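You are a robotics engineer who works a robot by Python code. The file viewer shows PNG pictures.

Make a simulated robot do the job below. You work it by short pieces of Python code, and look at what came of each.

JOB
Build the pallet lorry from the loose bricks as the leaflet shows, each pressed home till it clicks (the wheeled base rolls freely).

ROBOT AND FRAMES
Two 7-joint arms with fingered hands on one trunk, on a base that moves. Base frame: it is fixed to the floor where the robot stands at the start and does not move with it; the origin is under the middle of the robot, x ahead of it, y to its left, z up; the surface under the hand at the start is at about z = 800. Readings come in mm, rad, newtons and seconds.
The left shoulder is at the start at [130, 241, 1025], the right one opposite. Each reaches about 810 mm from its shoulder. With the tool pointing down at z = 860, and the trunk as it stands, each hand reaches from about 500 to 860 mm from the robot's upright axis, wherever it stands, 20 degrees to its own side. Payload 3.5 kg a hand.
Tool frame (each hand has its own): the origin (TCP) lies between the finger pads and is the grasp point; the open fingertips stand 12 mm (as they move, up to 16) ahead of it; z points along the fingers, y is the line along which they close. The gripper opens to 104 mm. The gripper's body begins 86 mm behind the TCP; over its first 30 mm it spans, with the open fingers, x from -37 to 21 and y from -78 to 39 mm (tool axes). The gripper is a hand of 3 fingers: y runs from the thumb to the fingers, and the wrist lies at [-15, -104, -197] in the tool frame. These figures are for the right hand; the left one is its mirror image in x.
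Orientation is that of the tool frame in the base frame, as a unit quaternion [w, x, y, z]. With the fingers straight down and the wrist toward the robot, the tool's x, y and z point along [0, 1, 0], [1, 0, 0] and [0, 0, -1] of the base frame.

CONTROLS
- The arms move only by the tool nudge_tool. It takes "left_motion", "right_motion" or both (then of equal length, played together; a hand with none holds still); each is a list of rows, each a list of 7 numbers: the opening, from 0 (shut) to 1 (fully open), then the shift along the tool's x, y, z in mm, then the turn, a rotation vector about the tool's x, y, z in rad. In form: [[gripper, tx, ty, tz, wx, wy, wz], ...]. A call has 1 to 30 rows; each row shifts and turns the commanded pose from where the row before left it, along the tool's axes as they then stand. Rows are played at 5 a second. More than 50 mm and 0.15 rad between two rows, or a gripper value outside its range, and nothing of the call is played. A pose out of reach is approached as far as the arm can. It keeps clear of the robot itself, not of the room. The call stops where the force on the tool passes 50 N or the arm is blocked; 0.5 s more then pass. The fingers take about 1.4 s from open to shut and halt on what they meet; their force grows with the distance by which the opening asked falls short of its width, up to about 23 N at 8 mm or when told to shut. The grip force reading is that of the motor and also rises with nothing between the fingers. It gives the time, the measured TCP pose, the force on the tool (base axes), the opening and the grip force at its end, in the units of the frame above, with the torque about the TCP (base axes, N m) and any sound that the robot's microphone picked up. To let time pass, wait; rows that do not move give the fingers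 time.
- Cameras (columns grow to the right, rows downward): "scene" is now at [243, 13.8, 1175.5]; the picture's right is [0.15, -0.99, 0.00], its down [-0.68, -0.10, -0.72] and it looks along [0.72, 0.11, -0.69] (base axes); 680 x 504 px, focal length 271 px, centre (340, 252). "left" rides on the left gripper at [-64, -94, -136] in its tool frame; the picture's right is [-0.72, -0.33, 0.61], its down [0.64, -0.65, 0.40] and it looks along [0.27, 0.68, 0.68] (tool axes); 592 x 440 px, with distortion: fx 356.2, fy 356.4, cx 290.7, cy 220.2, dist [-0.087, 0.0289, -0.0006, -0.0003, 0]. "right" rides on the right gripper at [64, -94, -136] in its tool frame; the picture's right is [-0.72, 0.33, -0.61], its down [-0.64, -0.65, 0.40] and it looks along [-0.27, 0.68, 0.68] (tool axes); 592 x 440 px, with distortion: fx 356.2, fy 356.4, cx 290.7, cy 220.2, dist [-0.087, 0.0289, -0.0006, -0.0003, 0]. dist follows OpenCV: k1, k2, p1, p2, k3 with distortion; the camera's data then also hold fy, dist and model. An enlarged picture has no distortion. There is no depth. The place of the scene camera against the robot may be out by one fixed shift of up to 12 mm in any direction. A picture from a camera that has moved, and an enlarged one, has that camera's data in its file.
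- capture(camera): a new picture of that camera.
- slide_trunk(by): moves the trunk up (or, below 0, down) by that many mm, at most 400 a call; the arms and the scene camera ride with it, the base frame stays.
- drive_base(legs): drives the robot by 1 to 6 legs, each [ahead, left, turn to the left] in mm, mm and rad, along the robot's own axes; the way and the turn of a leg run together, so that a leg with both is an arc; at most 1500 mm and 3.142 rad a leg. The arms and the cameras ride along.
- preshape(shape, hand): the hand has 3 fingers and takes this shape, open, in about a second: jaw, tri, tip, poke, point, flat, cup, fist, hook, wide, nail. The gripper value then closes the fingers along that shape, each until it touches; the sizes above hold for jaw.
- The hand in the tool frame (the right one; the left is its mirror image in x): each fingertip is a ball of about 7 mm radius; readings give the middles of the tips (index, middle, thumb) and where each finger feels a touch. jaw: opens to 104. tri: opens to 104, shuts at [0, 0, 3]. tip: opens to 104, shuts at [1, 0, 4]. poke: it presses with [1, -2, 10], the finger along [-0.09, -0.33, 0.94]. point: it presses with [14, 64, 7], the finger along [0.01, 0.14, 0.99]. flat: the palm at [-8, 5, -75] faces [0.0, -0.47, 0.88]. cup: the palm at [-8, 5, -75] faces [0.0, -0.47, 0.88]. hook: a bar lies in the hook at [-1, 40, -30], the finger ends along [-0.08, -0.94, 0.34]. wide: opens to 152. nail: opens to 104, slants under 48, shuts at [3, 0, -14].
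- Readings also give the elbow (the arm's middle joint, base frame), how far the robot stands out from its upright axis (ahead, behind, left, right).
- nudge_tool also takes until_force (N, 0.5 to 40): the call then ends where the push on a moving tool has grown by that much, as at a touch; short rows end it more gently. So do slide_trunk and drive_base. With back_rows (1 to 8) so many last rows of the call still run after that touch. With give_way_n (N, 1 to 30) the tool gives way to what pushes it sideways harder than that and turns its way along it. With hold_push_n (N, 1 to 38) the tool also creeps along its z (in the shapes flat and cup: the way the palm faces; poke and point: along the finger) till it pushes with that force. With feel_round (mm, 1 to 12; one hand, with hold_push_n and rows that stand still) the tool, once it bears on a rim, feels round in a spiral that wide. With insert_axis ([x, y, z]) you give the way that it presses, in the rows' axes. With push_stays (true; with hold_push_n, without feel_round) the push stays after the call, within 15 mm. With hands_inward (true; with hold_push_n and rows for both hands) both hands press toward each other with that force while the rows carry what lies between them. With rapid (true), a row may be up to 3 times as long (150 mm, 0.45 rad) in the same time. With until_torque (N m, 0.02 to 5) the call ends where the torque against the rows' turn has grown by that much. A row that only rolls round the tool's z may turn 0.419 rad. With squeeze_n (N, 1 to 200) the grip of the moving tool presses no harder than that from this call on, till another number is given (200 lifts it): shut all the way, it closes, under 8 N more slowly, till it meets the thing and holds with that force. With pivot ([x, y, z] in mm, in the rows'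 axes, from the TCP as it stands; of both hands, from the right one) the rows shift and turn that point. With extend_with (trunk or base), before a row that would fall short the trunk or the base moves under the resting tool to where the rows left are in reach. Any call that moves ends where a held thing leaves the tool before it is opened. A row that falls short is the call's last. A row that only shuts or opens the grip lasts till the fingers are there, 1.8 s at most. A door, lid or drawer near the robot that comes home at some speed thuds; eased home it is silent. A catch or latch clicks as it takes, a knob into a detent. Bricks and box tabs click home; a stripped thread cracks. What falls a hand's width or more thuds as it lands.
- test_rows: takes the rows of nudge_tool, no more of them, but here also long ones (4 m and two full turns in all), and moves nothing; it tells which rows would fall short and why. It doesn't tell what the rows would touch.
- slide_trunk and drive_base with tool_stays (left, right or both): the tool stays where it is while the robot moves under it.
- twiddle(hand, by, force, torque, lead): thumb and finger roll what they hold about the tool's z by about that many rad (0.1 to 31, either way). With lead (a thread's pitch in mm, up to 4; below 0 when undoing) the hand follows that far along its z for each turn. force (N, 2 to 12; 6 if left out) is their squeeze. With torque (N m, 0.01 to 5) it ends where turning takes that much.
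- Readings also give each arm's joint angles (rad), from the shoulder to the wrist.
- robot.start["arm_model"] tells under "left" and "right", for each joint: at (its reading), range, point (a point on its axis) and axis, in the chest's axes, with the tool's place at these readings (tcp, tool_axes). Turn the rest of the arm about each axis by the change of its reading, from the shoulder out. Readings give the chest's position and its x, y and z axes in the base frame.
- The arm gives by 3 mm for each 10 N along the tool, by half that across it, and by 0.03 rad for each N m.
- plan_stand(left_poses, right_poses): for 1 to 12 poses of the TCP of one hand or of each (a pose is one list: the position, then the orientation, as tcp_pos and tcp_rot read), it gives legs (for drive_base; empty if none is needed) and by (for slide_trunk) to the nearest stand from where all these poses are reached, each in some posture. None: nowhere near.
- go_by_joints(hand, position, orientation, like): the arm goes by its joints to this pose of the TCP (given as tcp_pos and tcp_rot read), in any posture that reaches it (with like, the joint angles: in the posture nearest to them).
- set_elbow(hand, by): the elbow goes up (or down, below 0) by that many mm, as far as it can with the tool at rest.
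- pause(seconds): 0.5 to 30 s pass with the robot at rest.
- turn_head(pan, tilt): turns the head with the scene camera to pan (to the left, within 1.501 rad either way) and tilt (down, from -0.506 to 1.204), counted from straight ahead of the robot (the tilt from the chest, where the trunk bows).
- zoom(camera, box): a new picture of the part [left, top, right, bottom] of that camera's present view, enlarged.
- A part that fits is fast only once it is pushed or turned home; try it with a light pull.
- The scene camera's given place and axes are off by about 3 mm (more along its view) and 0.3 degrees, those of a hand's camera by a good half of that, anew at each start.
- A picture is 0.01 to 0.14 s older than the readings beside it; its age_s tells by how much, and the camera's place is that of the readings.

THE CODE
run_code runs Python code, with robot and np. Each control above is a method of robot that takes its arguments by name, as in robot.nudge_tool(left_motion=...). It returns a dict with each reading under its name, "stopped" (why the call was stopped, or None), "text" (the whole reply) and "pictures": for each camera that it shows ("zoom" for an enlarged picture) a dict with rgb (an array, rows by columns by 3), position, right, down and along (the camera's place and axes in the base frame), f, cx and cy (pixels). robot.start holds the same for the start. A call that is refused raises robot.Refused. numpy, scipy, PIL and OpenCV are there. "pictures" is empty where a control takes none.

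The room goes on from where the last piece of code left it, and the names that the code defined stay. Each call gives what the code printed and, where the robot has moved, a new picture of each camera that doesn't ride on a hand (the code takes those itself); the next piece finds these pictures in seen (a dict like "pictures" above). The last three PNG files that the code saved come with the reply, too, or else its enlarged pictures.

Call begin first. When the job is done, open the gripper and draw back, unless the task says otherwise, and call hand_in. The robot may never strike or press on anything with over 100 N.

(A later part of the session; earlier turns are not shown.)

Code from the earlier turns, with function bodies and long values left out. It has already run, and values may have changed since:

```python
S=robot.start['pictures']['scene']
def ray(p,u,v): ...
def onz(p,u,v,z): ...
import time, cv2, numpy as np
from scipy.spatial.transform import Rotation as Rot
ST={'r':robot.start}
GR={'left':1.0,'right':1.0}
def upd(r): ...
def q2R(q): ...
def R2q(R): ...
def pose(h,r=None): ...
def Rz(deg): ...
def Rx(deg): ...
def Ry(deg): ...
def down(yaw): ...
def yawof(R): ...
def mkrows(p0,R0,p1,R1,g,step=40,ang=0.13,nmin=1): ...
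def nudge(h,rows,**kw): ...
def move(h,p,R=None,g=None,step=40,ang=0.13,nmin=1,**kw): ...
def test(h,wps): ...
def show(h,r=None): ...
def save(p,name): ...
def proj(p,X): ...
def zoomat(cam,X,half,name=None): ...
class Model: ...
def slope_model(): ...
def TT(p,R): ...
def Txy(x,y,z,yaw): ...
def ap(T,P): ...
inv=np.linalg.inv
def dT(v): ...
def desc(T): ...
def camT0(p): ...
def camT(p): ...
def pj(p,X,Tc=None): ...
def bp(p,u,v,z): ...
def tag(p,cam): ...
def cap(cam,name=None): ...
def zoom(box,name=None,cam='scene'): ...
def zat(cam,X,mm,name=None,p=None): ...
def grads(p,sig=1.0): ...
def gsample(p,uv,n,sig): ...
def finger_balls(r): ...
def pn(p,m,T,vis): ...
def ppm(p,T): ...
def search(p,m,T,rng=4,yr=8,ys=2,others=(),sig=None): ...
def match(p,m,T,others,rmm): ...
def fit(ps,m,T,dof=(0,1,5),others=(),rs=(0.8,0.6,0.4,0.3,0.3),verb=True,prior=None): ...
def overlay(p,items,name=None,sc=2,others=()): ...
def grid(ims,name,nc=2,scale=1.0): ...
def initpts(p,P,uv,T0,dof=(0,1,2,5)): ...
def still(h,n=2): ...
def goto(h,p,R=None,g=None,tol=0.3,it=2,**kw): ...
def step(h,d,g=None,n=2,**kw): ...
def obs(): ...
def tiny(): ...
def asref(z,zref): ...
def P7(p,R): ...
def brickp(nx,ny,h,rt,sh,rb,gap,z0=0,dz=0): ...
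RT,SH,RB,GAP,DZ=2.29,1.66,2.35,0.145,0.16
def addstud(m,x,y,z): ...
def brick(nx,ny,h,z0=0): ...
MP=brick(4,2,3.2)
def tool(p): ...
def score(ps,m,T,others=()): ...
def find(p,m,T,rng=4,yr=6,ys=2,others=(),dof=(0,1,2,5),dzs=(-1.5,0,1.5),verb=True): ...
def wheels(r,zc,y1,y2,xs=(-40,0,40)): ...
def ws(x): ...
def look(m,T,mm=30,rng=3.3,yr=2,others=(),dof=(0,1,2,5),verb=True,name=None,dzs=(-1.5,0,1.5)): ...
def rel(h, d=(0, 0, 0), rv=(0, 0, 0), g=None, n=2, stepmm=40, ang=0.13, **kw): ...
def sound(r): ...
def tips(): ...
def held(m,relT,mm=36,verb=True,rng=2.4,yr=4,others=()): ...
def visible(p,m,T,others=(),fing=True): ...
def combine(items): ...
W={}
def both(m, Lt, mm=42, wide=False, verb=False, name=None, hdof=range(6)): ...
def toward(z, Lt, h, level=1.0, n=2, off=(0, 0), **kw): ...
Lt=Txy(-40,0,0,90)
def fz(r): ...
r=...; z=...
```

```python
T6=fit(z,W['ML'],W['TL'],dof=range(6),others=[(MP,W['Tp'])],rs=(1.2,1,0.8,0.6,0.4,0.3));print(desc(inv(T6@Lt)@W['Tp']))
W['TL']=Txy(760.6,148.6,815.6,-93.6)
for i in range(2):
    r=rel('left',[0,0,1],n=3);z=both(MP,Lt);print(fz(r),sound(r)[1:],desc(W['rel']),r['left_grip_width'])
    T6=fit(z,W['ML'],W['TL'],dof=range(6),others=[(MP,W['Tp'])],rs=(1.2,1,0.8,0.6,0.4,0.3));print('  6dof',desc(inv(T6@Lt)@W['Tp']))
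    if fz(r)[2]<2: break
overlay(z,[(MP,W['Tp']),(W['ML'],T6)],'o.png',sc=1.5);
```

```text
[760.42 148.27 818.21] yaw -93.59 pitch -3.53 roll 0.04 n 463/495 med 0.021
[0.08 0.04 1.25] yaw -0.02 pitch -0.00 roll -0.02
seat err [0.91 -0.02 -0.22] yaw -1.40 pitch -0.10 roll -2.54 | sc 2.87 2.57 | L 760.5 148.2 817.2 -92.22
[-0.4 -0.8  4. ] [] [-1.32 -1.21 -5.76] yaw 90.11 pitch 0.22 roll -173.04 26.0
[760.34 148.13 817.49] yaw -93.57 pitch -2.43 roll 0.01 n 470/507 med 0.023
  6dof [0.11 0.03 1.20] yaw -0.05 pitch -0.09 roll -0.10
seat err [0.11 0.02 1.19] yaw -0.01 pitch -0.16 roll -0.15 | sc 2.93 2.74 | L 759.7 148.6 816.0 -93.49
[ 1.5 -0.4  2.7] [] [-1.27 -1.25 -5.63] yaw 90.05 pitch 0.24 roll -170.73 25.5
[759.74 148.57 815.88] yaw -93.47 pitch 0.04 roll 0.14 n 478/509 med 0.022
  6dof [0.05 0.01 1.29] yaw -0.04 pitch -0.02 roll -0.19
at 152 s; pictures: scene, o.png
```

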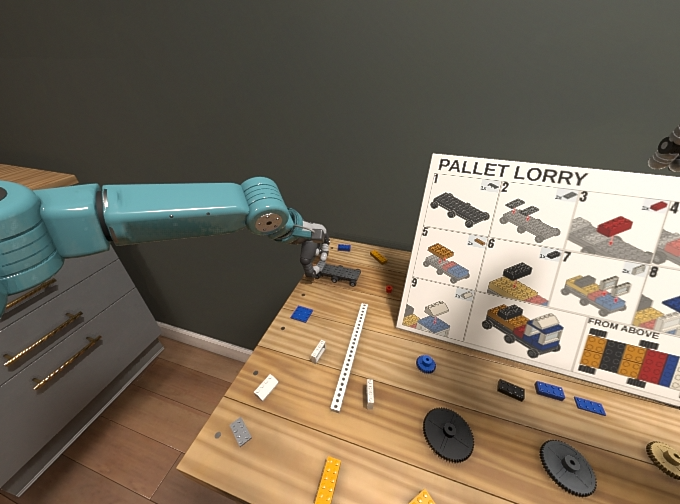

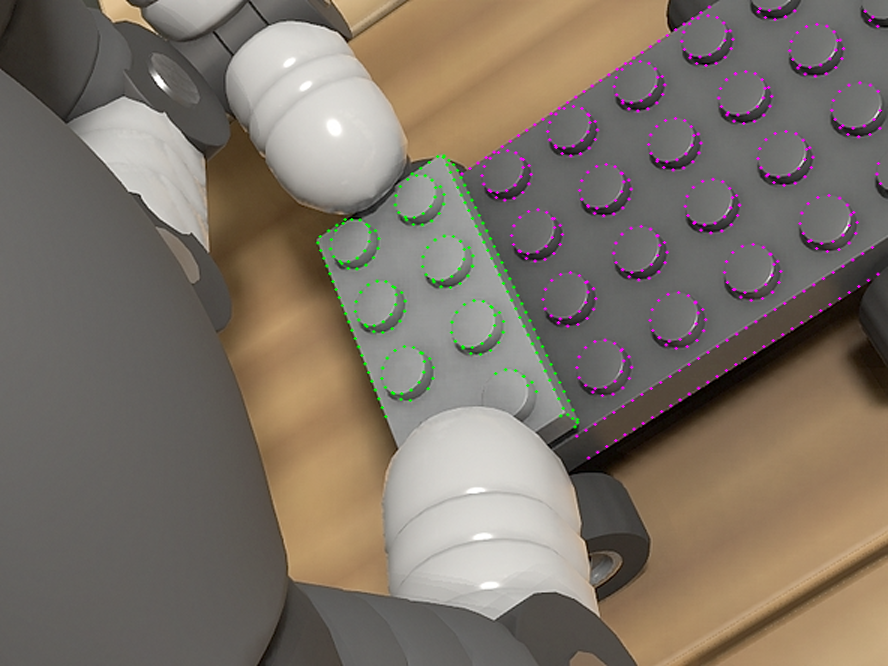

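```python
r=nudge('left',[[0.30,0,0,0,0,0,0],[0.34,0,0,0,0,0,0],[0.38,0,0,0,0,0,0],[0.40,0,0,0,0,0,0]]);show('left');print(sound(r)[1:])
r=rel('left',[0,0,14],stepmm=7)
move('left',pose('left')[0]+[0,0,4],down(-3.7));still('left')
lib7=r'''
def check(m,Lt,mm=42,name=None,E0=None,rng=2.1):
    # part lying on the lorry, not held
    X=ap(W['TL']@Lt,[0,0,m.dim[2]*0.5]);z=zat('left',X,mm)
    TL=W['TL'];TL=TT(TL[:3,3],Rz(np.degrees(np.arctan2(TL[1,0],TL[0,0]))))
    E0=Txy(0,0,0.6,0) if E0 is None else E0
    TL=find(z,W['ML'],TL,rng=3.6,yr=2,ys=1,others=[(m,TL@Lt@E0)],verb=False)
    Tp=find(z,m,TL@Lt@E0,rng=rng,yr=4,dof=range(6),dzs=(-0.8,0,0.8),verb=False)
    TL=fit(z,W['ML'],TL,dof=(0,1,2,5),others=[(m,Tp)],rs=(0.4,0.3,0.25),verb=False)
    W['TL']=TL;W['Tp']=Tp;W['z']=z;E=inv(TL@Lt)@Tp;z['E']=E
    print('on lorry',desc(E),'| sc %.2f %.2f'%(score(z,m,Tp),score(z,W['ML'],TL,[(m,Tp)])),'| L %.1f %.1f %.1f %.2f'%(*TL[:3,3],np.degrees(np.arctan2(TL[1,0],TL[0,0]))))
    if name: overlay(z,[(m,Tp),(W['ML'],TL)],name,sc=1.5)
    return z
'''
open('lib7.py','w').write(lib7); exec(lib7)
z=check(MP,Lt,name='o.png')
```

```text
left t 153.8 p [764.7 187.6 810.8] yaw -3.43 tilt 9.50 F [-0.3, -0.6, 0.6] w 38.8 gf 0.0
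[]
on lorry [0.40 0.22 0.79] yaw -0.09 pitch -0.39 roll -0.03 | sc 2.82 2.72 | L 759.9 148.7 815.2 -93.55
at 156 s; pictures: scene, o.png
```

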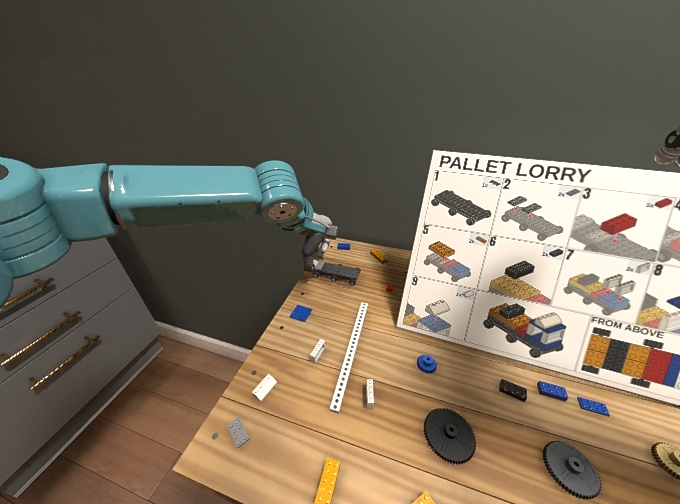

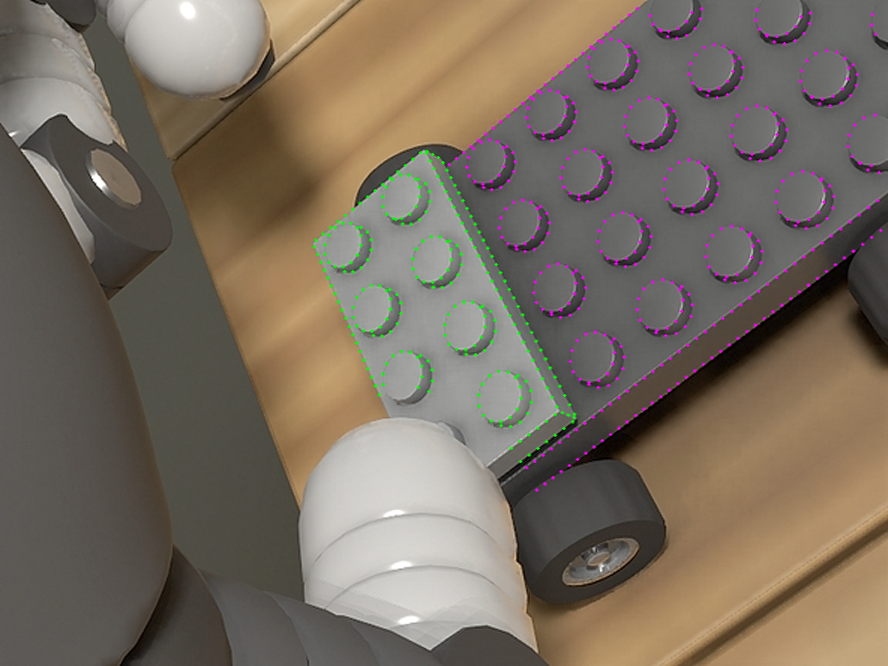

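```python
lib8=r'''
def lorry(mm=45,X=None,extra=(),rng=3.3,yr=0,name=None,verb=True):
    TL=W['TL'];TL=TT(TL[:3,3],Rz(np.degrees(np.arctan2(TL[1,0],TL[0,0]))))
    M=combine(W['parts']+list(extra)) if extra else W['ML']
    z=zat('left',ap(TL,X if X is not None else [0,0,0]),mm)
    TL=find(z,M,TL,rng=rng,yr=yr,ys=1,verb=False);W['TL']=TL;W['z']=z;z['M']=M
    if verb: print('L %.1f %.1f %.1f %.2f sc %.2f'%(*TL[:3,3],np.degrees(np.arctan2(TL[1,0],TL[0,0])),score(z,M,TL)))
    if name: overlay(z,[(M,TL)],name,sc=1.5)
    return z
def over(XL,PT,yaw,extra=(),n=3,tol=0.6):
    # bring tool point PT to lorry point XL; yaw of the tool against the lorry's y axis
    for i in range(n):
        z=lorry(X=np.array(XL)*[1,1,0.5],extra=extra,verb=False);Tt=tool(z)
        Rg=W['TL'][:3,:3]@down(90+yaw);rv=Rot.from_matrix(Rg@Tt[:3,:3].T).as_rotvec()
        if np.linalg.norm(rv)<0.008: rv*=0;Rg=Tt[:3,:3]
        d=ap(W['TL'],XL)-Rg@np.array(PT)-Tt[:3,3]
        print('over: off',d)
        if np.abs(d).max()<tol and not rv.any(): break
        rel('left',d,rv,stepmm=15)
'''
open('lib8.py','w').write(lib8); exec(lib8)
r=nudge('left',[[0.08,0,0,0,0,0,0]]*3);print(tips())
ex=[(MP,Lt@Txy(0,0,1.25,0))]
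PN=[-2.8,-0.5,-6.2]
over([-37,0,1.25+4.9+3],PN,0,extra=ex)
z=lorry(X=[-30,0,0],extra=ex,name='o.png')
```

```text
[[ -4.   11.1 -14.3]
 [  9.5  -4.1 -46.6]
 [ -2.9 -11.9 -15. ]]
over: off [-0.448 -0.512 -9.72 ]
over: off [ 0.528  1.297 -0.775]
over: off [-0.398 -0.434  0.692]
L 760.6 149.8 815.8 -93.60 sc 2.76
at 160 s; pictures: scene, o.png
```

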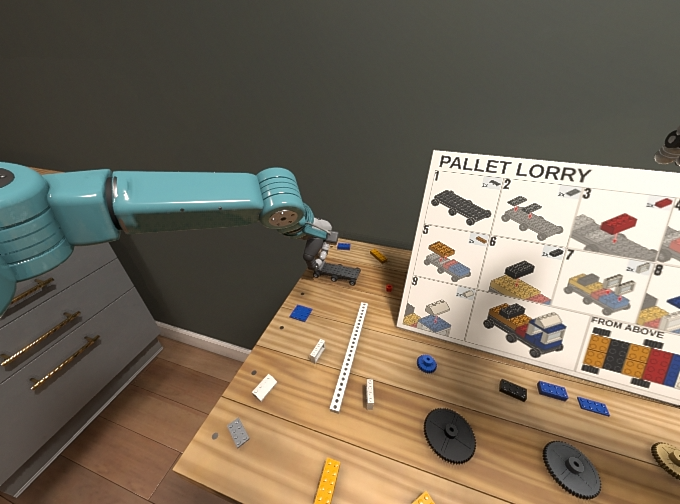

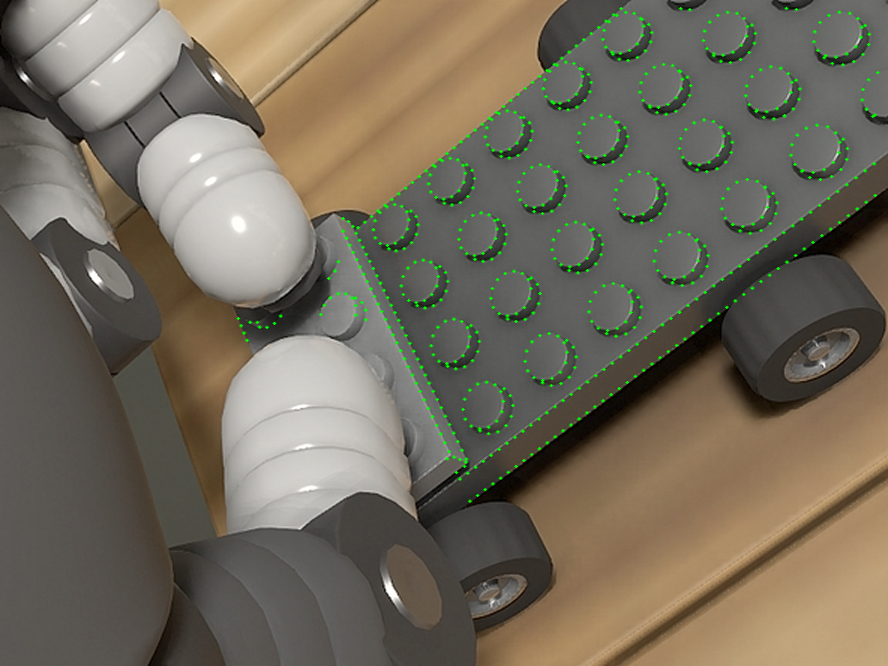

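```python
lib9=r'''
def pressdown(PT,X,Fmax=25,nmax=16,dz=1.0,name='o.png',after=1):
    T6=W['TL'].copy();clicked=0
    for i in range(nmax):
        r=rel('left',[0,0,-dz],n=3);z=zat('left',ap(W['TL'],X),42)
        Tr=T6 if i==0 else tool(z)@last
        T6=find(z,W['ML'],TT(Tr[:3,3],Tr[:3,:3]),rng=1.5,yr=0,ys=1,dof=range(6),verb=False,dzs=(-0.7,0.7),others=W.get('occ',lambda T:())(Tr));last=inv(tool(z))@T6
        e=Rot.from_matrix(T6[:3,:3]).as_euler('ZYX',degrees=True)
        snd=[s for s in sound(r) if 'joints allow' not in s]
        print(i,'F',np.array(r['left_ft_force']),'pt',ap(inv(T6)@tool(z),PT),'L %.1f %.1f yaw %.1f tilt %.1f %.1f'%(T6[0,3],T6[1,3],*e),'w',r['left_grip_width'],snd)
        if 'click' in r['text']: clicked+=1
        if clicked or r['left_ft_force'][2]>Fmax or max(abs(e[1]),abs(e[2]))>1.5 or r['stopped']: break
    W['z']=z
    if name: overlay(z,[(W['ML'],T6)],name,sc=1.5)
    return r
'''
open('lib9.py','w').write(lib9); exec(lib9)
W['occ']=lambda T:[(MP,T@Lt@Txy(0,0,1.0,0))]
r=pressdown(PN,[-30,0,0],Fmax=20,nmax=14)
print(tips())
```

```text
0 F [0.  0.1 0. ] pt [-36.269  -0.387   8.675] L 760.7 149.6 yaw -93.5 tilt 0.1 0.2 w 8.8 []
1 F [-0.8  0.3  0.3] pt [-37.565   0.257   7.594] L 759.6 148.3 yaw -93.5 tilt 0.1 0.2 w 8.8 []
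2 F [ 0.1 -0.6 -0.7] pt [-37.298  -0.746   6.577] L 760.5 149.0 yaw -93.4 tilt 0.1 0.2 w 8.8 []
3 F [-0.3 -0.1  1.1] pt [-36.779   0.166   5.772] L 760.8 148.8 yaw -93.5 tilt 0.2 0.1 w 9.4 []
4 F [0.4 0.1 1.8] pt [-36.672   0.249   5.775] L 760.8 148.9 yaw -93.5 tilt 0.2 0.1 w 8.7 []
5 F [-0.7  0.2  4.8] pt [-36.377   0.028   5.475] L 760.8 148.9 yaw -93.5 tilt 0.2 0.1 w 9.1 []
6 F [ 0.5 -0.3  5.8] pt [-36.186   0.012   5.48 ] L 760.7 150.8 yaw -93.6 tilt 0.1 0.2 w 9.3 []
7 F [-0.6  0.6  7.6] pt [-36.283   0.247   5.205] L 760.6 150.4 yaw -93.6 tilt 0.1 0.2 w 9.3 []
8 F [ 0.1 -0.9  7.1] pt [-36.04   -0.039   5.116] L 760.5 149.0 yaw -93.5 tilt 0.1 0.2 w 9.4 []
9 F [0.1 0.4 8.9] pt [-35.766   0.149   5.103] L 760.6 149.7 yaw -93.5 tilt 0.2 0.2 w 8.8 []
10 F [0.8 0.8 9.5] pt [-35.645   0.246   4.741] L 760.3 151.2 yaw -93.5 tilt 0.1 0.1 w 8.8 []
11 F [-2.3  0.2 10.6] pt [-35.701   0.338   4.434] L 760.2 150.7 yaw -93.5 tilt 0.1 0.1 w 9.3 []
12 F [ 0.1 -0.2 11.5] pt [-35.749   0.159   4.056] L 760.3 150.9 yaw -93.5 tilt 0.2 0.1 w 10.0 []
13 F [-0.9 -0.5 12.6] pt [-35.862   0.575   4.365] L 760.2 151.0 yaw -93.5 tilt 0.2 0.1 w 8.9 []
[[ -2.6  11.1 -13.5]
 [  9.5  -4.1 -46.6]
 [ -2.5 -11.6 -15.5]]
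at 175 s; pictures: scene, o.png
```

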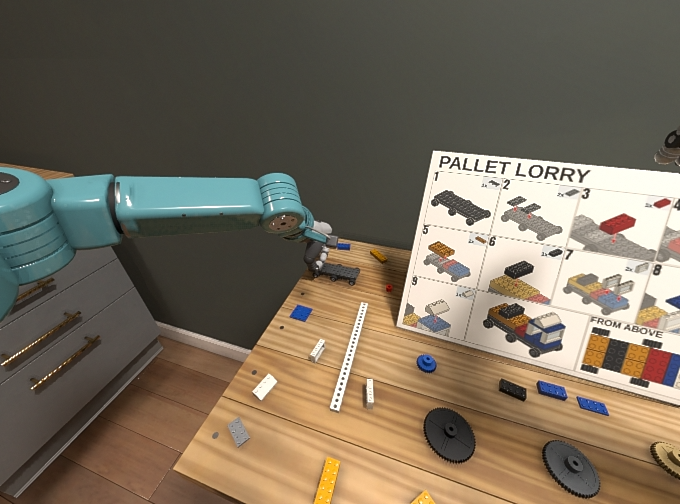

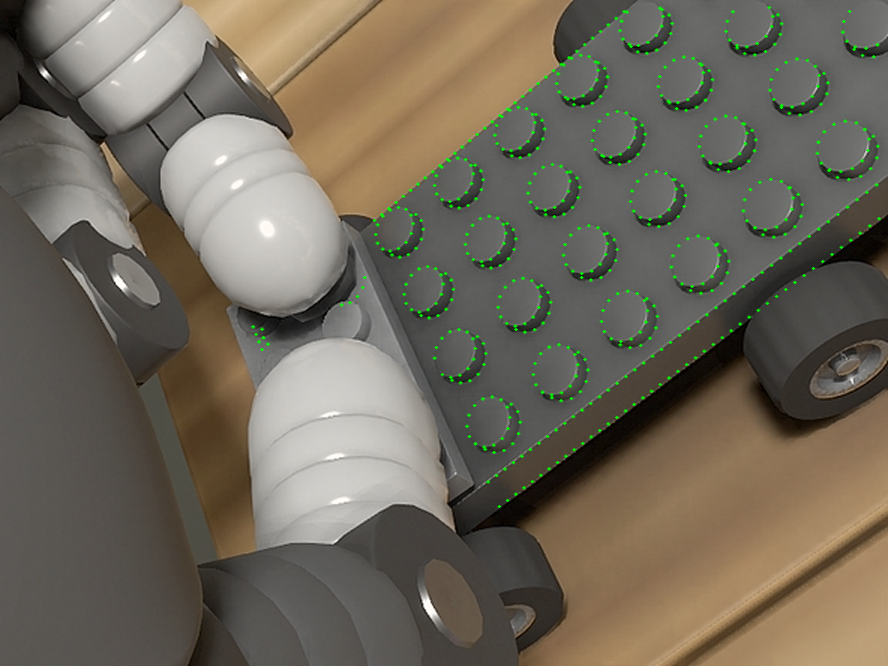

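```python
r=pressdown(PN,[-30,0,0],Fmax=25,nmax=12,dz=1.5)
print(tips());print(r['text'][-600:])
```

```text
0 F [-2.9  0.7 16.1] pt [-35.639   0.579   4.45 ] L 760.3 151.2 yaw -93.5 tilt 0.2 0.1 w 8.3 []
1 F [-2.9  0.6 18.3] pt [-35.736   0.982   4.162] L 759.7 149.8 yaw -93.6 tilt 0.1 0.1 w 8.7 []
2 F [-3.5  0.4 19.6] pt [-35.682   0.739   3.741] L 759.8 149.5 yaw -93.6 tilt 0.2 0.1 w 9.9 []
3 F [-0.3  0.2 16.6] pt [-35.123   1.28    0.811] L 760.8 149.5 yaw -93.6 tilt 0.2 0.2 w 7.8 []
4 F [-1.4 -0.4 19.3] pt [-35.194   1.304   0.517] L 760.8 149.8 yaw -93.6 tilt 0.2 0.2 w 8.4 []
5 F [-1.1  0.7 20.8] pt [-35.159   1.255   0.485] L 761.1 150.1 yaw -93.7 tilt 0.2 0.2 w 8.5 []
6 F [-0.4 -0.7 22.8] pt [-35.158   1.284   0.407] L 761.1 149.8 yaw -93.7 tilt 0.2 0.2 w 8.5 []
7 F [-2.4 -0.3 24.8] pt [-35.172   1.721   0.112] L 759.8 148.5 yaw -93.7 tilt 0.2 0.2 w 8.5 []
8 F [-2.2  0.2 27.3] pt [-35.143   1.702   0.033] L 759.8 148.0 yaw -93.7 tilt 0.2 0.2 w 8.6 []
[[ -4.2   6.7 -18.4]
 [  9.6  -4.  -49.3]
 [ -1.7  -9.2 -18.7]]
 0.0]
right_grip_width: 103.7
right_grip_force: 0.2
right_shape: jaw
right_fingertips: [[6.1, 57.8, 3.3], [-11.2, 58.5, 3.6], [0.8, -59.2, 2.9]]
right_joint angles: [2.274, 0.716, -0.993, 1.855, 1.489, -2.012, 1.065]
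right_elbow: [422.7, -419.8, 1131.7]
left joints allow a turn about the tool's z of: [1.396, -1.745]
trunk travel left (down, up): [-125.0, 629.0]
robot x, y, heading: [76.9, -2.3, 0.005]
stands out: [742.0, 240.0, 472.0, 496.0]
chest position: [185.1, -0.8, 1031.3]
chest axes: [[0.9523, 0.0002, -0.3052], [0.0, 1.0, 0.0006], [0.3052, -0.0006, 0.9523]]
head pan, tilt: [0.25, 0.621]
at 185 s; pictures: scene, o.png
```

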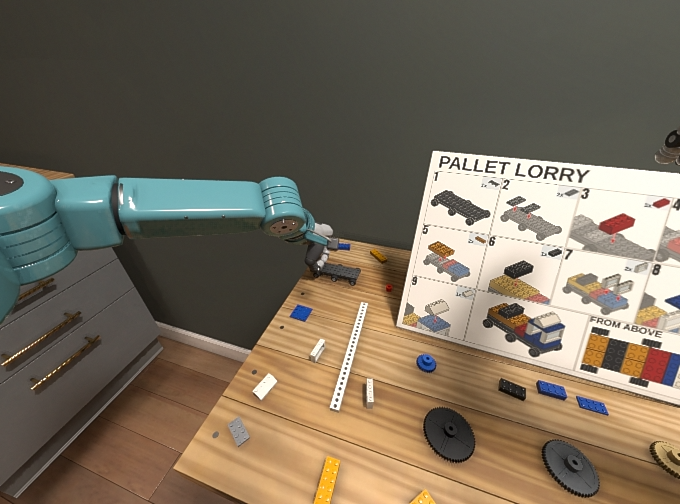

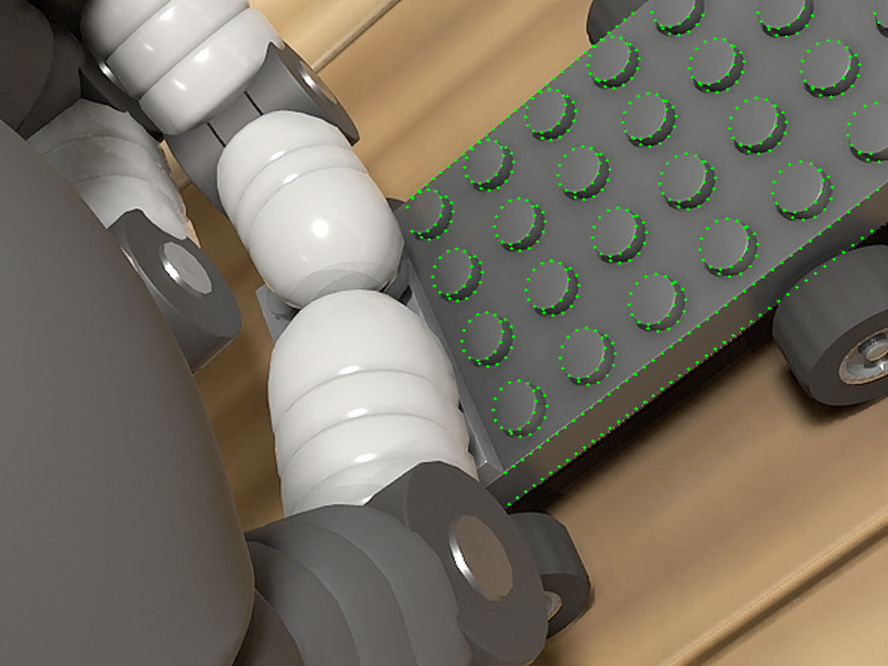

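```python
r=rel('left',[0,0,24],stepmm=4);show('left');print(sound(r))
r=rel('left',[0,0,12],g=0.45,n=4);show('left');print(sound(r))
r=rel('left',[-6,12,0]);
z=check(MP,Lt,name='o.png',mm=30)
```

```text
left t 186.3 p [762.5 187.3 816.5] yaw -3.65 tilt 0.23 F [-0.1, 0.1, 0.2] w 8.5 gf 0.1
["left joints allow a turn about the tool's z of: [1.571, -1.745]"]
left t 187.4 p [764.6 188.2 827.9] yaw -3.65 tilt 0.23 F [-0.4, 0.0, 0.4] w 44.4 gf 0.0
["left joints allow a turn about the tool's z of: [1.396, -1.745]"]
on lorry [-0.32 1.54 0.64] yaw 0.68 pitch 0.25 roll 5.23 | sc 1.58 2.68 | L 759.4 146.5 816.2 -93.72
at 188 s; pictures: scene, o.png
```

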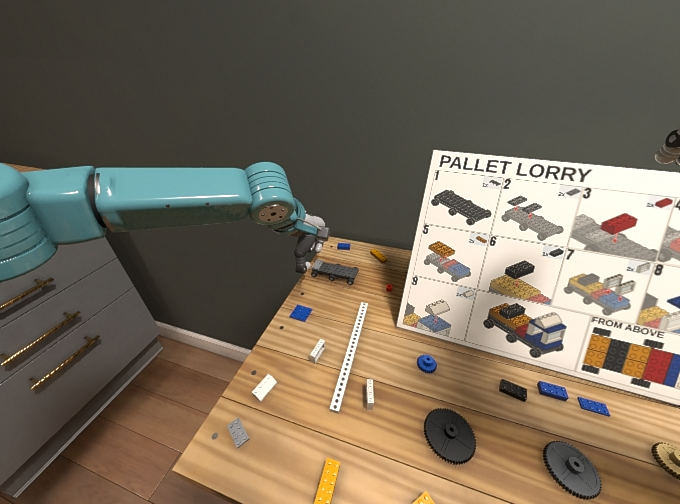

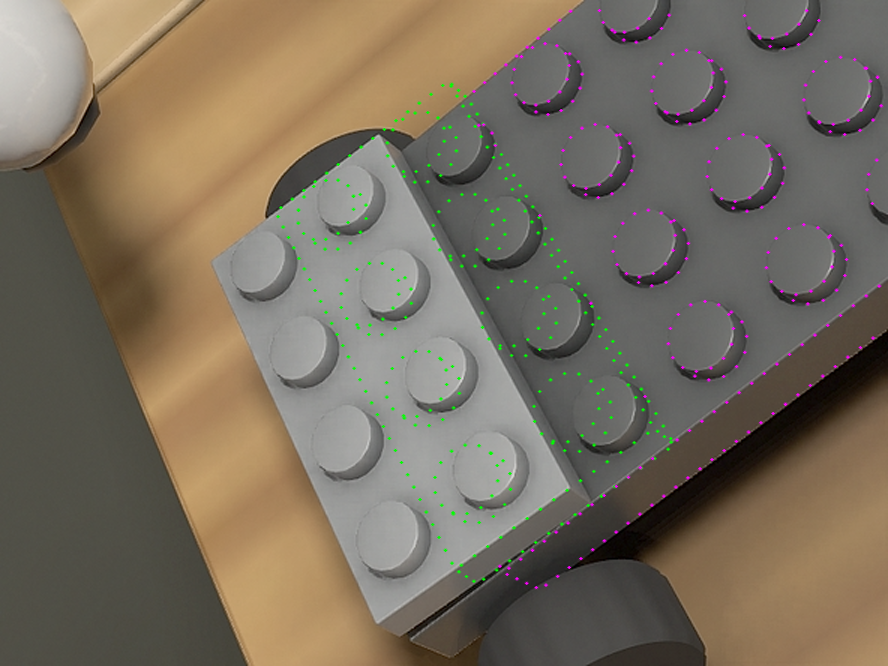

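```python
lib10=r'''
def basemodel():
    m=Model();m.box([-48+GAP,-16+GAP,-4.8],[48-GAP,16-GAP,0])
    for i in range(12):
        for j in range(4): addstud(m,8*i-44,8*j-12,0)
    for x in(-40,0,40):
        for sg in(1,-1):
            for y in(16.97,23.22):
                for a in np.arange(40)*np.pi/20:
                    m.P.append([x+6.78*np.cos(a),sg*y,-9+6.78*np.sin(a)]);m.T.append([-np.sin(a),0,np.cos(a)]);m.K.append(3)
            N=[[np.cos(a),0,np.sin(a)] for a in np.arange(16)*np.pi/8];d=[np.array(n)@[x,0,-9]+6.65 for n in N]
            m.polys.append((np.array(N+[[0,sg,0],[0,-sg,0]],float),np.array(d+[23.22,-16.97])))
    m.dim=(12,4,0);return m.done()
MB=basemodel()
def findL(z,M,TL,others=lambda T:(),wide=True,yr=0):
    TL=TT(TL[:3,3],Rz(np.degrees(np.arctan2(TL[1,0],TL[0,0]))))
    T=find(z,M,TL,rng=4.2,yr=yr,ys=1,others=others(TL),verb=False,dzs=(-1,1))
    if wide:
        c=[T@Txy(8*k,0,0,0) for k in(0,-1,1,-2,2)];s=[score(z,M,t,others(t)) for t in c];k=int(np.argmax(s))
        if k: print('stud shift',np.round(s,2));T=fit(z,M,c[k],(0,1,2,5),others(c[k]),rs=(0.4,0.3,0.25),verb=False)
    return T
def Lstr(TL): return 'L %.1f %.1f %.1f %.2f'%(*TL[:3,3],np.degrees(np.arctan2(TL[1,0],TL[0,0])))
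def check(m,Lt,mm=40,name=None,E0=None,rng=2.1):
    X=ap(W['TL']@Lt,[0,0,m.dim[2]*0.5]);z=zat('left',X,mm)
    E0=Txy(0,0,0.6,0) if E0 is None else E0
    TL=findL(z,combine(W['parts']+[(m,Lt@E0)]),W['TL'],yr=2)
    Tp=find(z,m,TL@Lt@E0,rng=rng,yr=4,dof=range(6),dzs=(-0.8,0,0.8),verb=False,others=[(W['ML'],TL)])
    TL=fit(z,W['ML'],TL,dof=(0,1,2,5),others=[(m,Tp)],rs=(0.4,0.3,0.25),verb=False)
    W['TL']=TL;W['Tp']=Tp;W['z']=z;E=inv(TL@Lt)@Tp;z['E']=E
    v=ap(inv(TL@Lt),camT(z)[:3,3]);v/=v[2];k=-(v[:2]@E[:2,3])/(v[:2]@v[:2])
    print('on lorry',desc(E),'| z if centred %.2f (miss %.2f)'%(E[2,3]+k,np.linalg.norm(E[:2,3]+k*v[:2])),'| sc %.2f %.2f |'%(score(z,m,Tp),score(z,W['ML'],TL,[(m,Tp)])),Lstr(TL))
    if name: overlay(z,[(m,Tp),(W['ML'],TL)],name,sc=1.5)
    return z
def lorry(mm=45,X=None,extra=(),yr=0,name=None,verb=True):
    M=combine(W['parts']+list(extra)) if extra else W['ML']
    z=zat('left',ap(W['TL'],X if X is not None else [0,0,0]),mm)
    TL=findL(z,M,W['TL'],yr=yr);W['TL']=TL;W['z']=z;z['M']=M
    if verb: print(Lstr(TL),'sc %.2f'%score(z,M,TL))
    if name: overlay(z,[(M,TL)],name,sc=1.5)
    return z
'''
open('lib10.py','w').write(lib10); exec(lib10)
W['parts']=[(MB,np.eye(4))];W['ML']=combine(W['parts'])
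z=check(MP,Lt,name='o.png',mm=45)
p=cap('left','l.png')
```

```text
stud shift [2.12 2.6  1.99 2.11 1.75]
on lorry [0.18 0.12 0.39] yaw 0.08 pitch -0.16 roll 4.36 | z if centred 0.66 (miss 0.02) | sc 2.85 2.69 | L 760.0 154.5 816.2 -93.79
at 188 s; pictures: o.png, l.png
```

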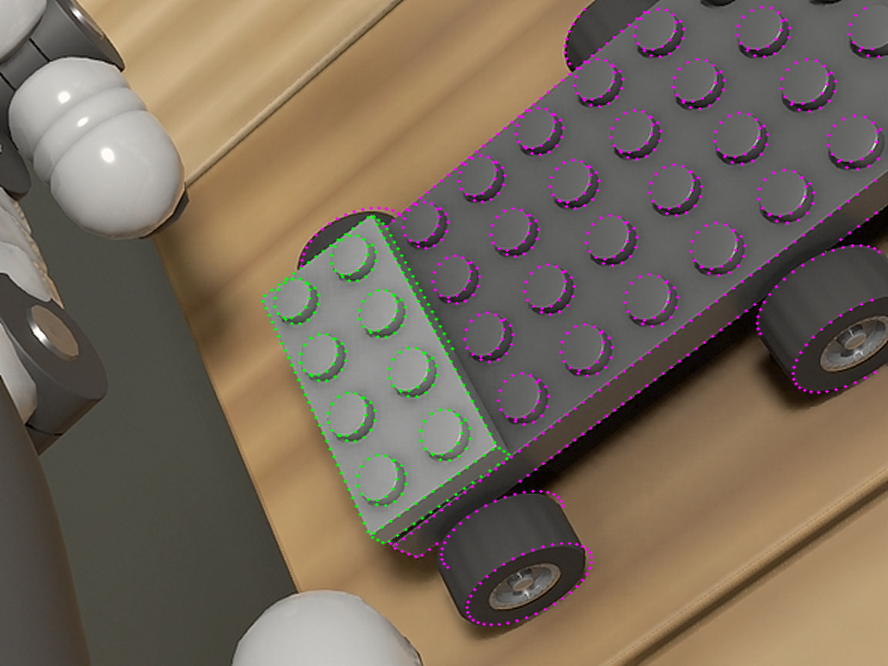

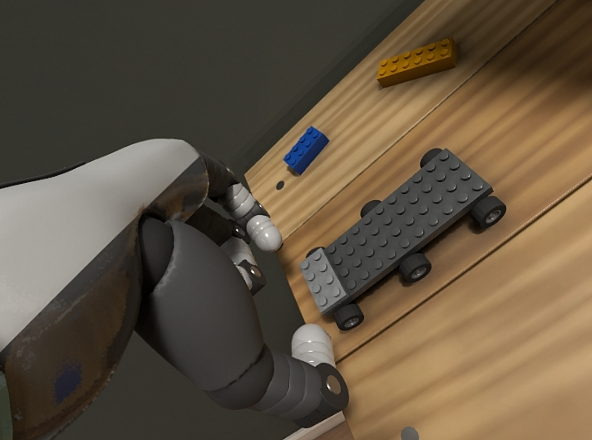

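```python
print('edge',bp(p,300,300,800),bp(p,345,400,800))
ex=[(MP,Lt@z['E'])]
rel('left',[6,-30,-6],g=0.06,n=4)
over([-16,0,1.7+4],PN,0,extra=ex,n=2)
g=GR['left']
r=nudge('left',[[g,0,0,1,0,0,0]]*8,until_force=2);show('left')
r=rel('left',[0,0,-1.5],n=3);show('left')
d=W['TL'][:3,0]*22
r=rel('left',d,stepmm=2,n=3);show('left')
r=rel('left',[0,0,6],stepmm=1,n=1);r=rel('left',[0,0,12]);show('left')
W['TL']=W['TL']@Txy(22,0,0,0)
z=lorry(X=[-10,0,0],extra=ex,name='o.png',mm=55,yr=2)
```

```text
edge [775.205 219.108 800.   ] [714.444 221.886 800.   ]
over: off [-0.366  0.335 -6.481]
over: off [-0.385  0.294 -0.528]
STOPPED stopped in row 7 (left hand): the force on the tool changed by as much as was asked; the commanded pose now lies on the row's line, as far along as the tool got
left t 192.6 p [762.7 170.2 811.1] yaw -3.56 tilt 0.23 F [-0.1, 0.1, 1.3] w 6.8 gf 0.0
left t 193.8 p [763.5 170.5 810.7] yaw -3.65 tilt 0.32 F [0.1, -0.3, 1.7] w 7.6 gf 0.1
left t 196.8 p [761.7 148.5 810.8] yaw -3.65 tilt 0.26 F [0.2, -0.6, 4.9] w 7.2 gf 0.0
left t 199.1 p [763.3 150.3 827.4] yaw -3.49 tilt 0.16 F [0.3, -0.1, 0.6] w 7.4 gf 0.0
L 759.4 131.9 816.0 -93.74 sc 2.72
at 199 s; pictures: scene, o.png
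```

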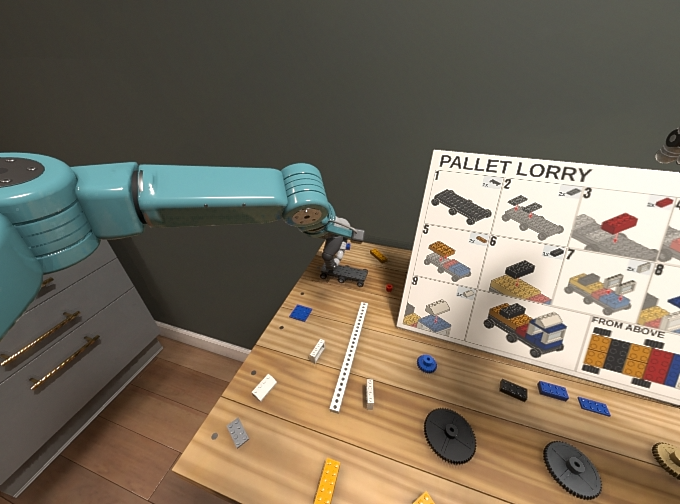

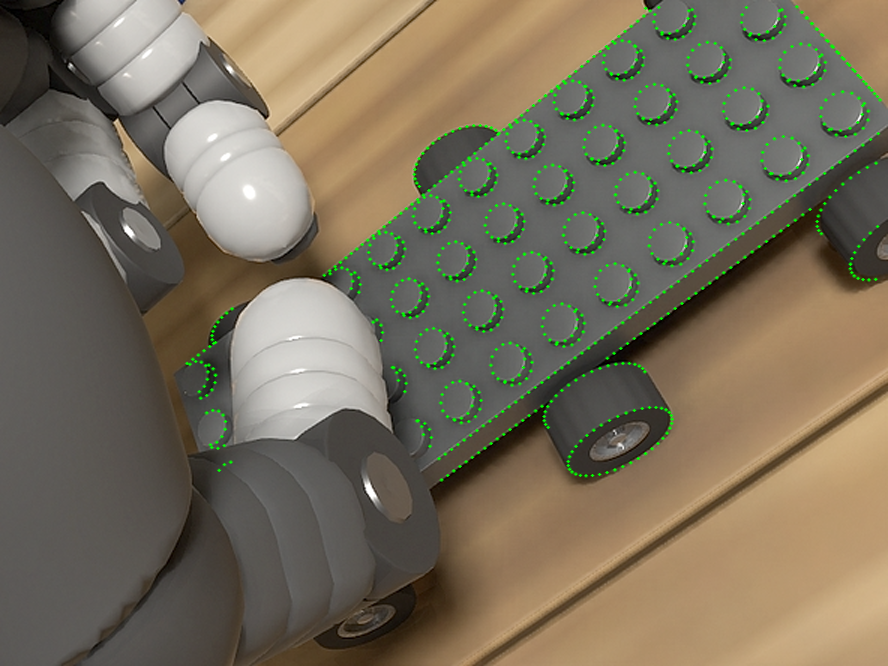

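```python
lib9=r'''
def pressdown(PT,X,Fmax=25,nmax=16,dz=1.0,name='o.png',tiltmax=1.5):
    T6=W['TL'].copy();clicked=0;W['pressed']=W.get('pressed',0)
    for i in range(nmax):
        r=rel('left',[0,0,-dz],n=3);W['pressed']+=dz;z=zat('left',ap(W['TL'],X),42)
        Tr=T6 if i==0 else tool(z)@last
        oc=W['occ'](Tr)
        T6=find(z,W['ML'],Tr,rng=2.4 if i==0 else 1.5,yr=0,ys=1,dof=range(6),verb=False,dzs=(-0.7,0.7),others=oc)
        T7=fit(z,W['ML'],Tr,range(6),oc,rs=(1.6,1.3,1,0.8,0.6,0.4,0.3),verb=False)
        if score(z,W['ML'],T7,oc)>score(z,W['ML'],T6,oc): T6=T7
        last=inv(tool(z))@T6;sc=score(z,W['ML'],T6,oc)
        e=Rot.from_matrix(T6[:3,:3]).as_euler('ZYX',degrees=True)
        snd=[s for s in sound(r) if 'joints allow' not in s]
        print(i,'F',np.array(r['left_ft_force']),'pt',np.round(ap(inv(T6)@tool(z),PT),1),'L %.1f %.1f yaw %.1f tilt %.1f %.1f'%(T6[0,3],T6[1,3],*e),'sc %.2f'%sc,snd)
        if 'click' in r['text']: clicked+=1
        if clicked or r['left_ft_force'][2]>Fmax or max(abs(e[1]),abs(e[2]))>tiltmax or r['stopped'] or sc<2.3: break
    W['z']=z;W['T6']=T6
    if name: overlay(z,[(W['ML'],T6)],name,sc=1.5)
    return r
'''
open('lib9.py','w').write(lib9); exec(lib9)
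r=nudge('left',[[0,0,0,0,0,0,0]]*4,squeeze_n=10);tp=[tips()]
PN0=[-2.9,-1.5,-6.0]
over([-39,0,1.25+4.9+8],PN0,0,extra=ex,n=1);tp.append(tips())
over([-39,0,1.25+4.9+2],PN0,0,extra=ex,n=3);tp.append(tips());print(np.mean(tp,0))
r=pressdown(PN0,[-30,0,0],Fmax=12,nmax=12,tiltmax=5.5)
```

```text
over: off [ 1.139 24.024 -3.285]
over: off [-0.023  0.338 -4.386]
over: off [-0.045  0.287 -0.419]
[[ -4.2     2.8   -13.7  ]
 [  8.5    -2.467 -56.5  ]
 [ -2.1    -6.5   -14.5  ]]
0 F [ 0.5 -0.1  0.2] pt [-38.6   0.    7.5] L 758.6 130.8 yaw -93.6 tilt 0.2 0.1 sc 2.68 []
1 F [0.7 0.7 0.9] pt [-38.6  -0.    6.6] L 759.8 132.3 yaw -93.6 tilt 0.2 0.2 sc 2.75 []
2 F [ 0.9 -1.1  0.3] pt [-37.9   0.3   5.5] L 758.4 132.3 yaw -93.7 tilt 0.1 0.2 sc 2.72 []
3 F [ 0.3 -0.1  0.6] pt [-37.8   0.1   6. ] L 758.6 132.3 yaw -93.7 tilt 0.1 0.2 sc 2.73 []
4 F [-0.4  0.  -0.3] pt [-37.8   0.1   4.8] L 759.7 132.2 yaw -93.6 tilt 0.2 0.2 sc 2.73 []
5 F [1.  0.6 0.8] pt [-37.8   0.1   4.2] L 758.8 133.4 yaw -93.7 tilt 0.2 0.1 sc 2.74 []
6 F [-0.7 -0.3  4. ] pt [-37.8   0.1   4. ] L 758.8 133.2 yaw -93.7 tilt 0.2 0.1 sc 2.74 []
7 F [0.2 0.  5.2] pt [-37.8   0.1   3.9] L 759.6 132.9 yaw -93.6 tilt 0.2 0.1 sc 2.74 []
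8 F [-0.4  0.2  5.1] pt [-37.8   0.1   3.9] L 759.5 133.0 yaw -93.6 tilt 0.1 0.2 sc 2.75 []
9 F [1.4 0.5 6.2] pt [-37.8   0.    3.7] L 760.0 130.6 yaw -93.6 tilt 0.1 0.1 sc 2.74 []
10 F [-0.1 -0.1  6.9] pt [-37.8   0.2   3.6] L 760.0 130.9 yaw -93.6 tilt 0.1 0.1 sc 2.74 []
11 F [ 1.4 -0.4 10.1] pt [-37.7  -0.    3.6] L 760.5 132.1 yaw -93.7 tilt 0.2 0.2 sc 2.77 []
at 213 s; pictures: scene, o.png
```

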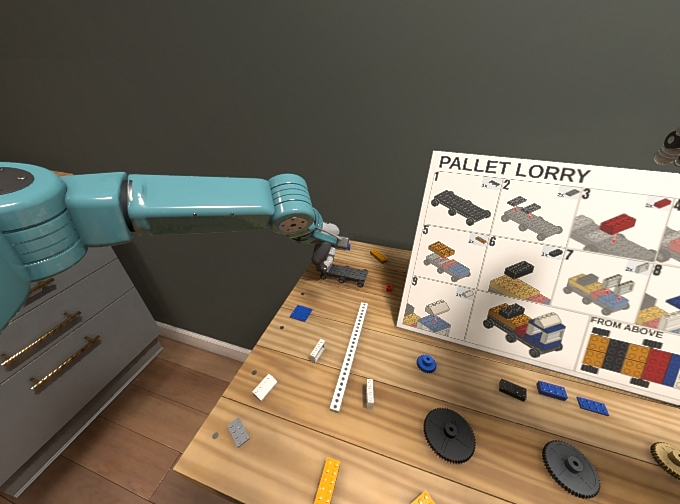

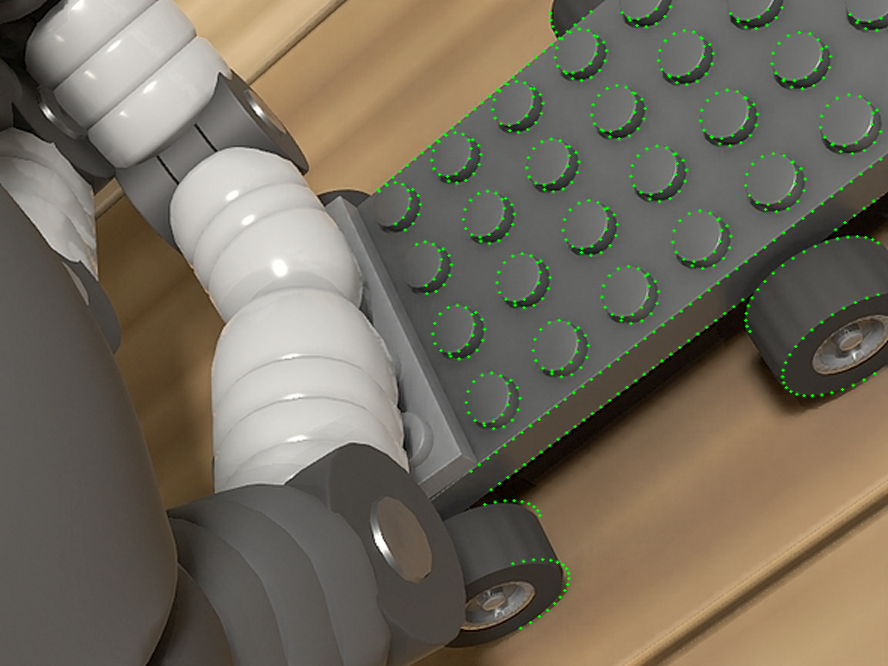

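```python
r=pressdown(PN0,[-30,0,0],Fmax=28,nmax=12,dz=1.5,tiltmax=5.5);print(tips(),W['pressed'])
```

```text
0 F [-1.3  0.1 11.4] pt [-37.8   0.1   3.5] L 760.4 132.0 yaw -93.7 tilt 0.2 0.2 sc 2.76 []
1 F [-2.   0.4 13.3] pt [-37.8   0.2   3.4] L 760.4 131.9 yaw -93.7 tilt 0.2 0.2 sc 2.76 []
2 F [-1.9  0.6 15.2] pt [-37.8   0.3   3.1] L 758.4 132.0 yaw -93.7 tilt 0.2 0.1 sc 2.73 []
3 F [-2.1  0.3 17.6] pt [-37.9   0.4   2.9] L 758.4 131.9 yaw -93.7 tilt 0.2 0.1 sc 2.72 []
4 F [-2.4  0.2 18.5] pt [-37.9   0.5   2.7] L 759.6 132.1 yaw -93.8 tilt 0.2 0.2 sc 2.74 []
5 F [-4.1  0.5 21.7] pt [-37.9   0.7   2.5] L 759.1 130.8 yaw -93.8 tilt 0.3 0.3 sc 2.73 []
6 F [-2.4  1.  22.7] pt [-38.    0.8   2.3] L 759.1 130.5 yaw -93.8 tilt 0.3 0.3 sc 2.73 []
7 F [-2.8  0.2 24.6] pt [-38.    0.9   2.2] L 759.1 130.3 yaw -93.8 tilt 0.3 0.2 sc 2.73 []
8 F [-3.  -0.2 27.2] pt [-38.1   0.9   2. ] L 759.2 130.7 yaw -93.8 tilt 0.2 0.2 sc 2.75 []
9 F [-1.2  0.1 27.7] pt [-38.1   0.8   1.8] L 759.2 130.8 yaw -93.8 tilt 0.2 0.2 sc 2.75 []
10 F [-0.8  0.  30. ] pt [-38.2   0.7   1.6] L 759.1 129.5 yaw -93.8 tilt 0.2 0.2 sc 2.75 []
[[ -5.2   3.7 -16.3]
 [  8.7  -3.1 -59.8]
 [ -2.9  -7.6 -16.8]] 28.5
at 223 s; pictures: scene, o.png
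```

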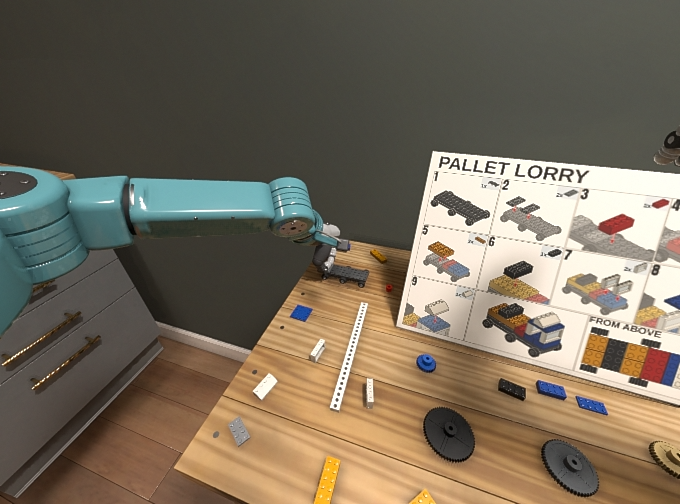

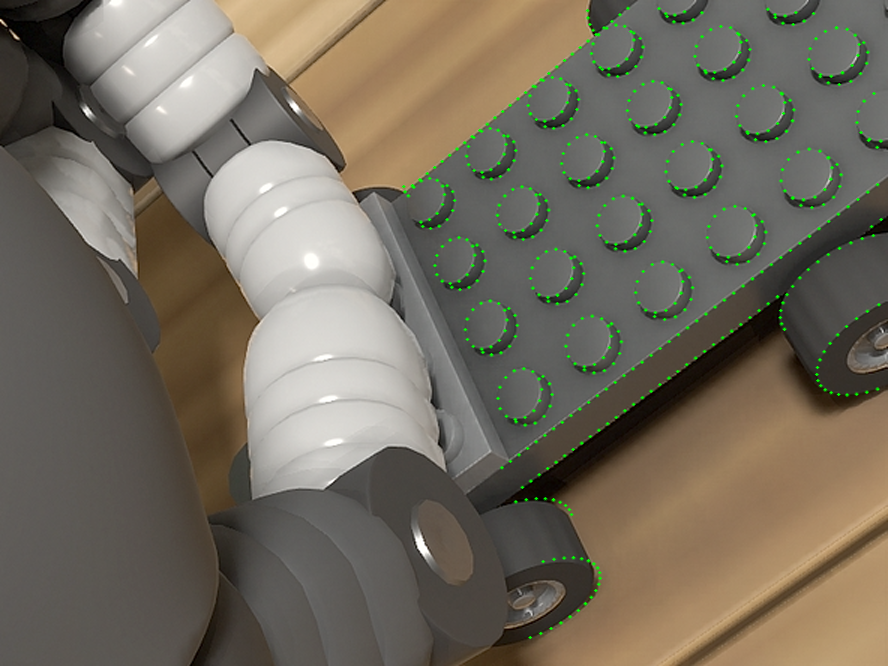

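```python
def unload():
    d=W.get('pressed',0);W['pressed']=0
    F=ST['r']['left_ft_force'][2];d=max(F/1.2-3,0)
    if d>0: r=rel('left',[0,0,d],stepmm=3,n=1);s=[x for x in sound(r) if 'joints allow' not in x];print(s) if s else None
    r=rel('left',[0,0,8],stepmm=1,n=1);s=[x for x in sound(r) if 'joints allow' not in x];print(s) if s else None
    r=rel('left',[0,0,12]);show('left')
unload()
r=rel('left',[-4,10,6],g=0.45,n=4)
z=check(MP,Lt,name='o.png',mm=36)
```

```text
['heard: click']
left t 229.2 p [763.8 172.2 832.1] yaw -3.56 tilt 0.11 F [0.5, -0.2, -0.5] w 0.0 gf 10.4
on lorry [0.10 0.08 -0.09] yaw 0.01 pitch -0.11 roll 0.95 | z if centred 0.08 (miss 0.02) | sc 2.85 2.64 | L 759.2 132.7 815.7 -93.89
at 230 s; pictures: scene, o.png
```

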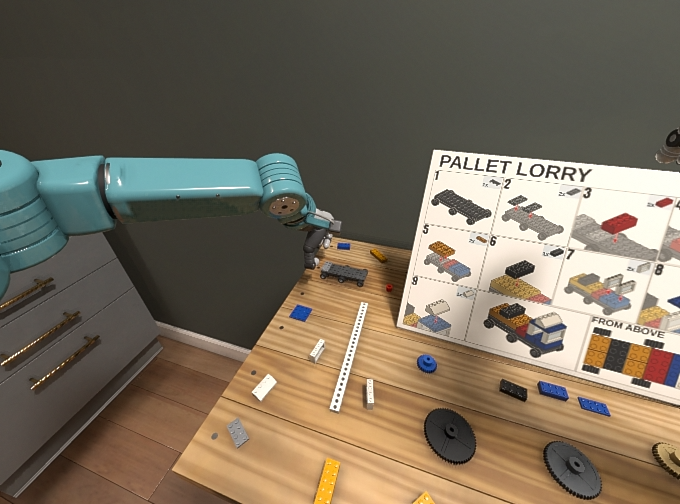

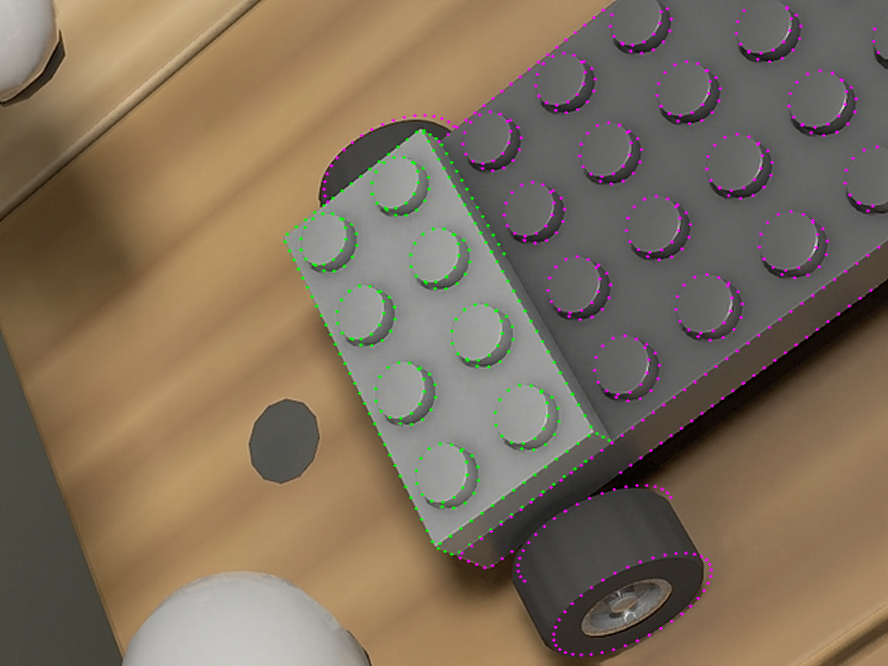

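```python
W['parts'].append((MP,Lt));W['ML']=combine(W['parts'])
rel('left',[0,0,60])
a=onz(S,241,328,803);b=onz(S,253,338,803);print(a,b,np.degrees(np.arctan2(*(a-b)[1::-1])))
for yw in (40,-50,-140):
    print(yw,test('left',[([600,190,900],down(yw/2)),([435,192,850],down(yw)),([435,192,794],down(yw))]).split('\n')[0])
tiny()
```

```text
[439.34  198.002 803.   ] [426.159 173.358 803.   ] 61.85868696305486
40 left hand would fall short: row 2, 3 (row 2: joint 4 at its end (1 is at the shoulder); short by 81.0 mm and 0.157 rad; the last pose is in reach with the trunk moved by 100.0 mm; with extend_with the robot looks for a place from which the rows are in reach)
-50 left hand would fall short: row 2, 3 (row 2: joint 4 at its end (1 is at the shoulder); short by 73.0 mm and 0.175 rad; the last pose is in reach with the trunk moved by 100.0 mm; with extend_with the robot looks for a place from which the rows are in reach)
-140 every row is in reach
at 231 s; pictures: scene, t.png
```

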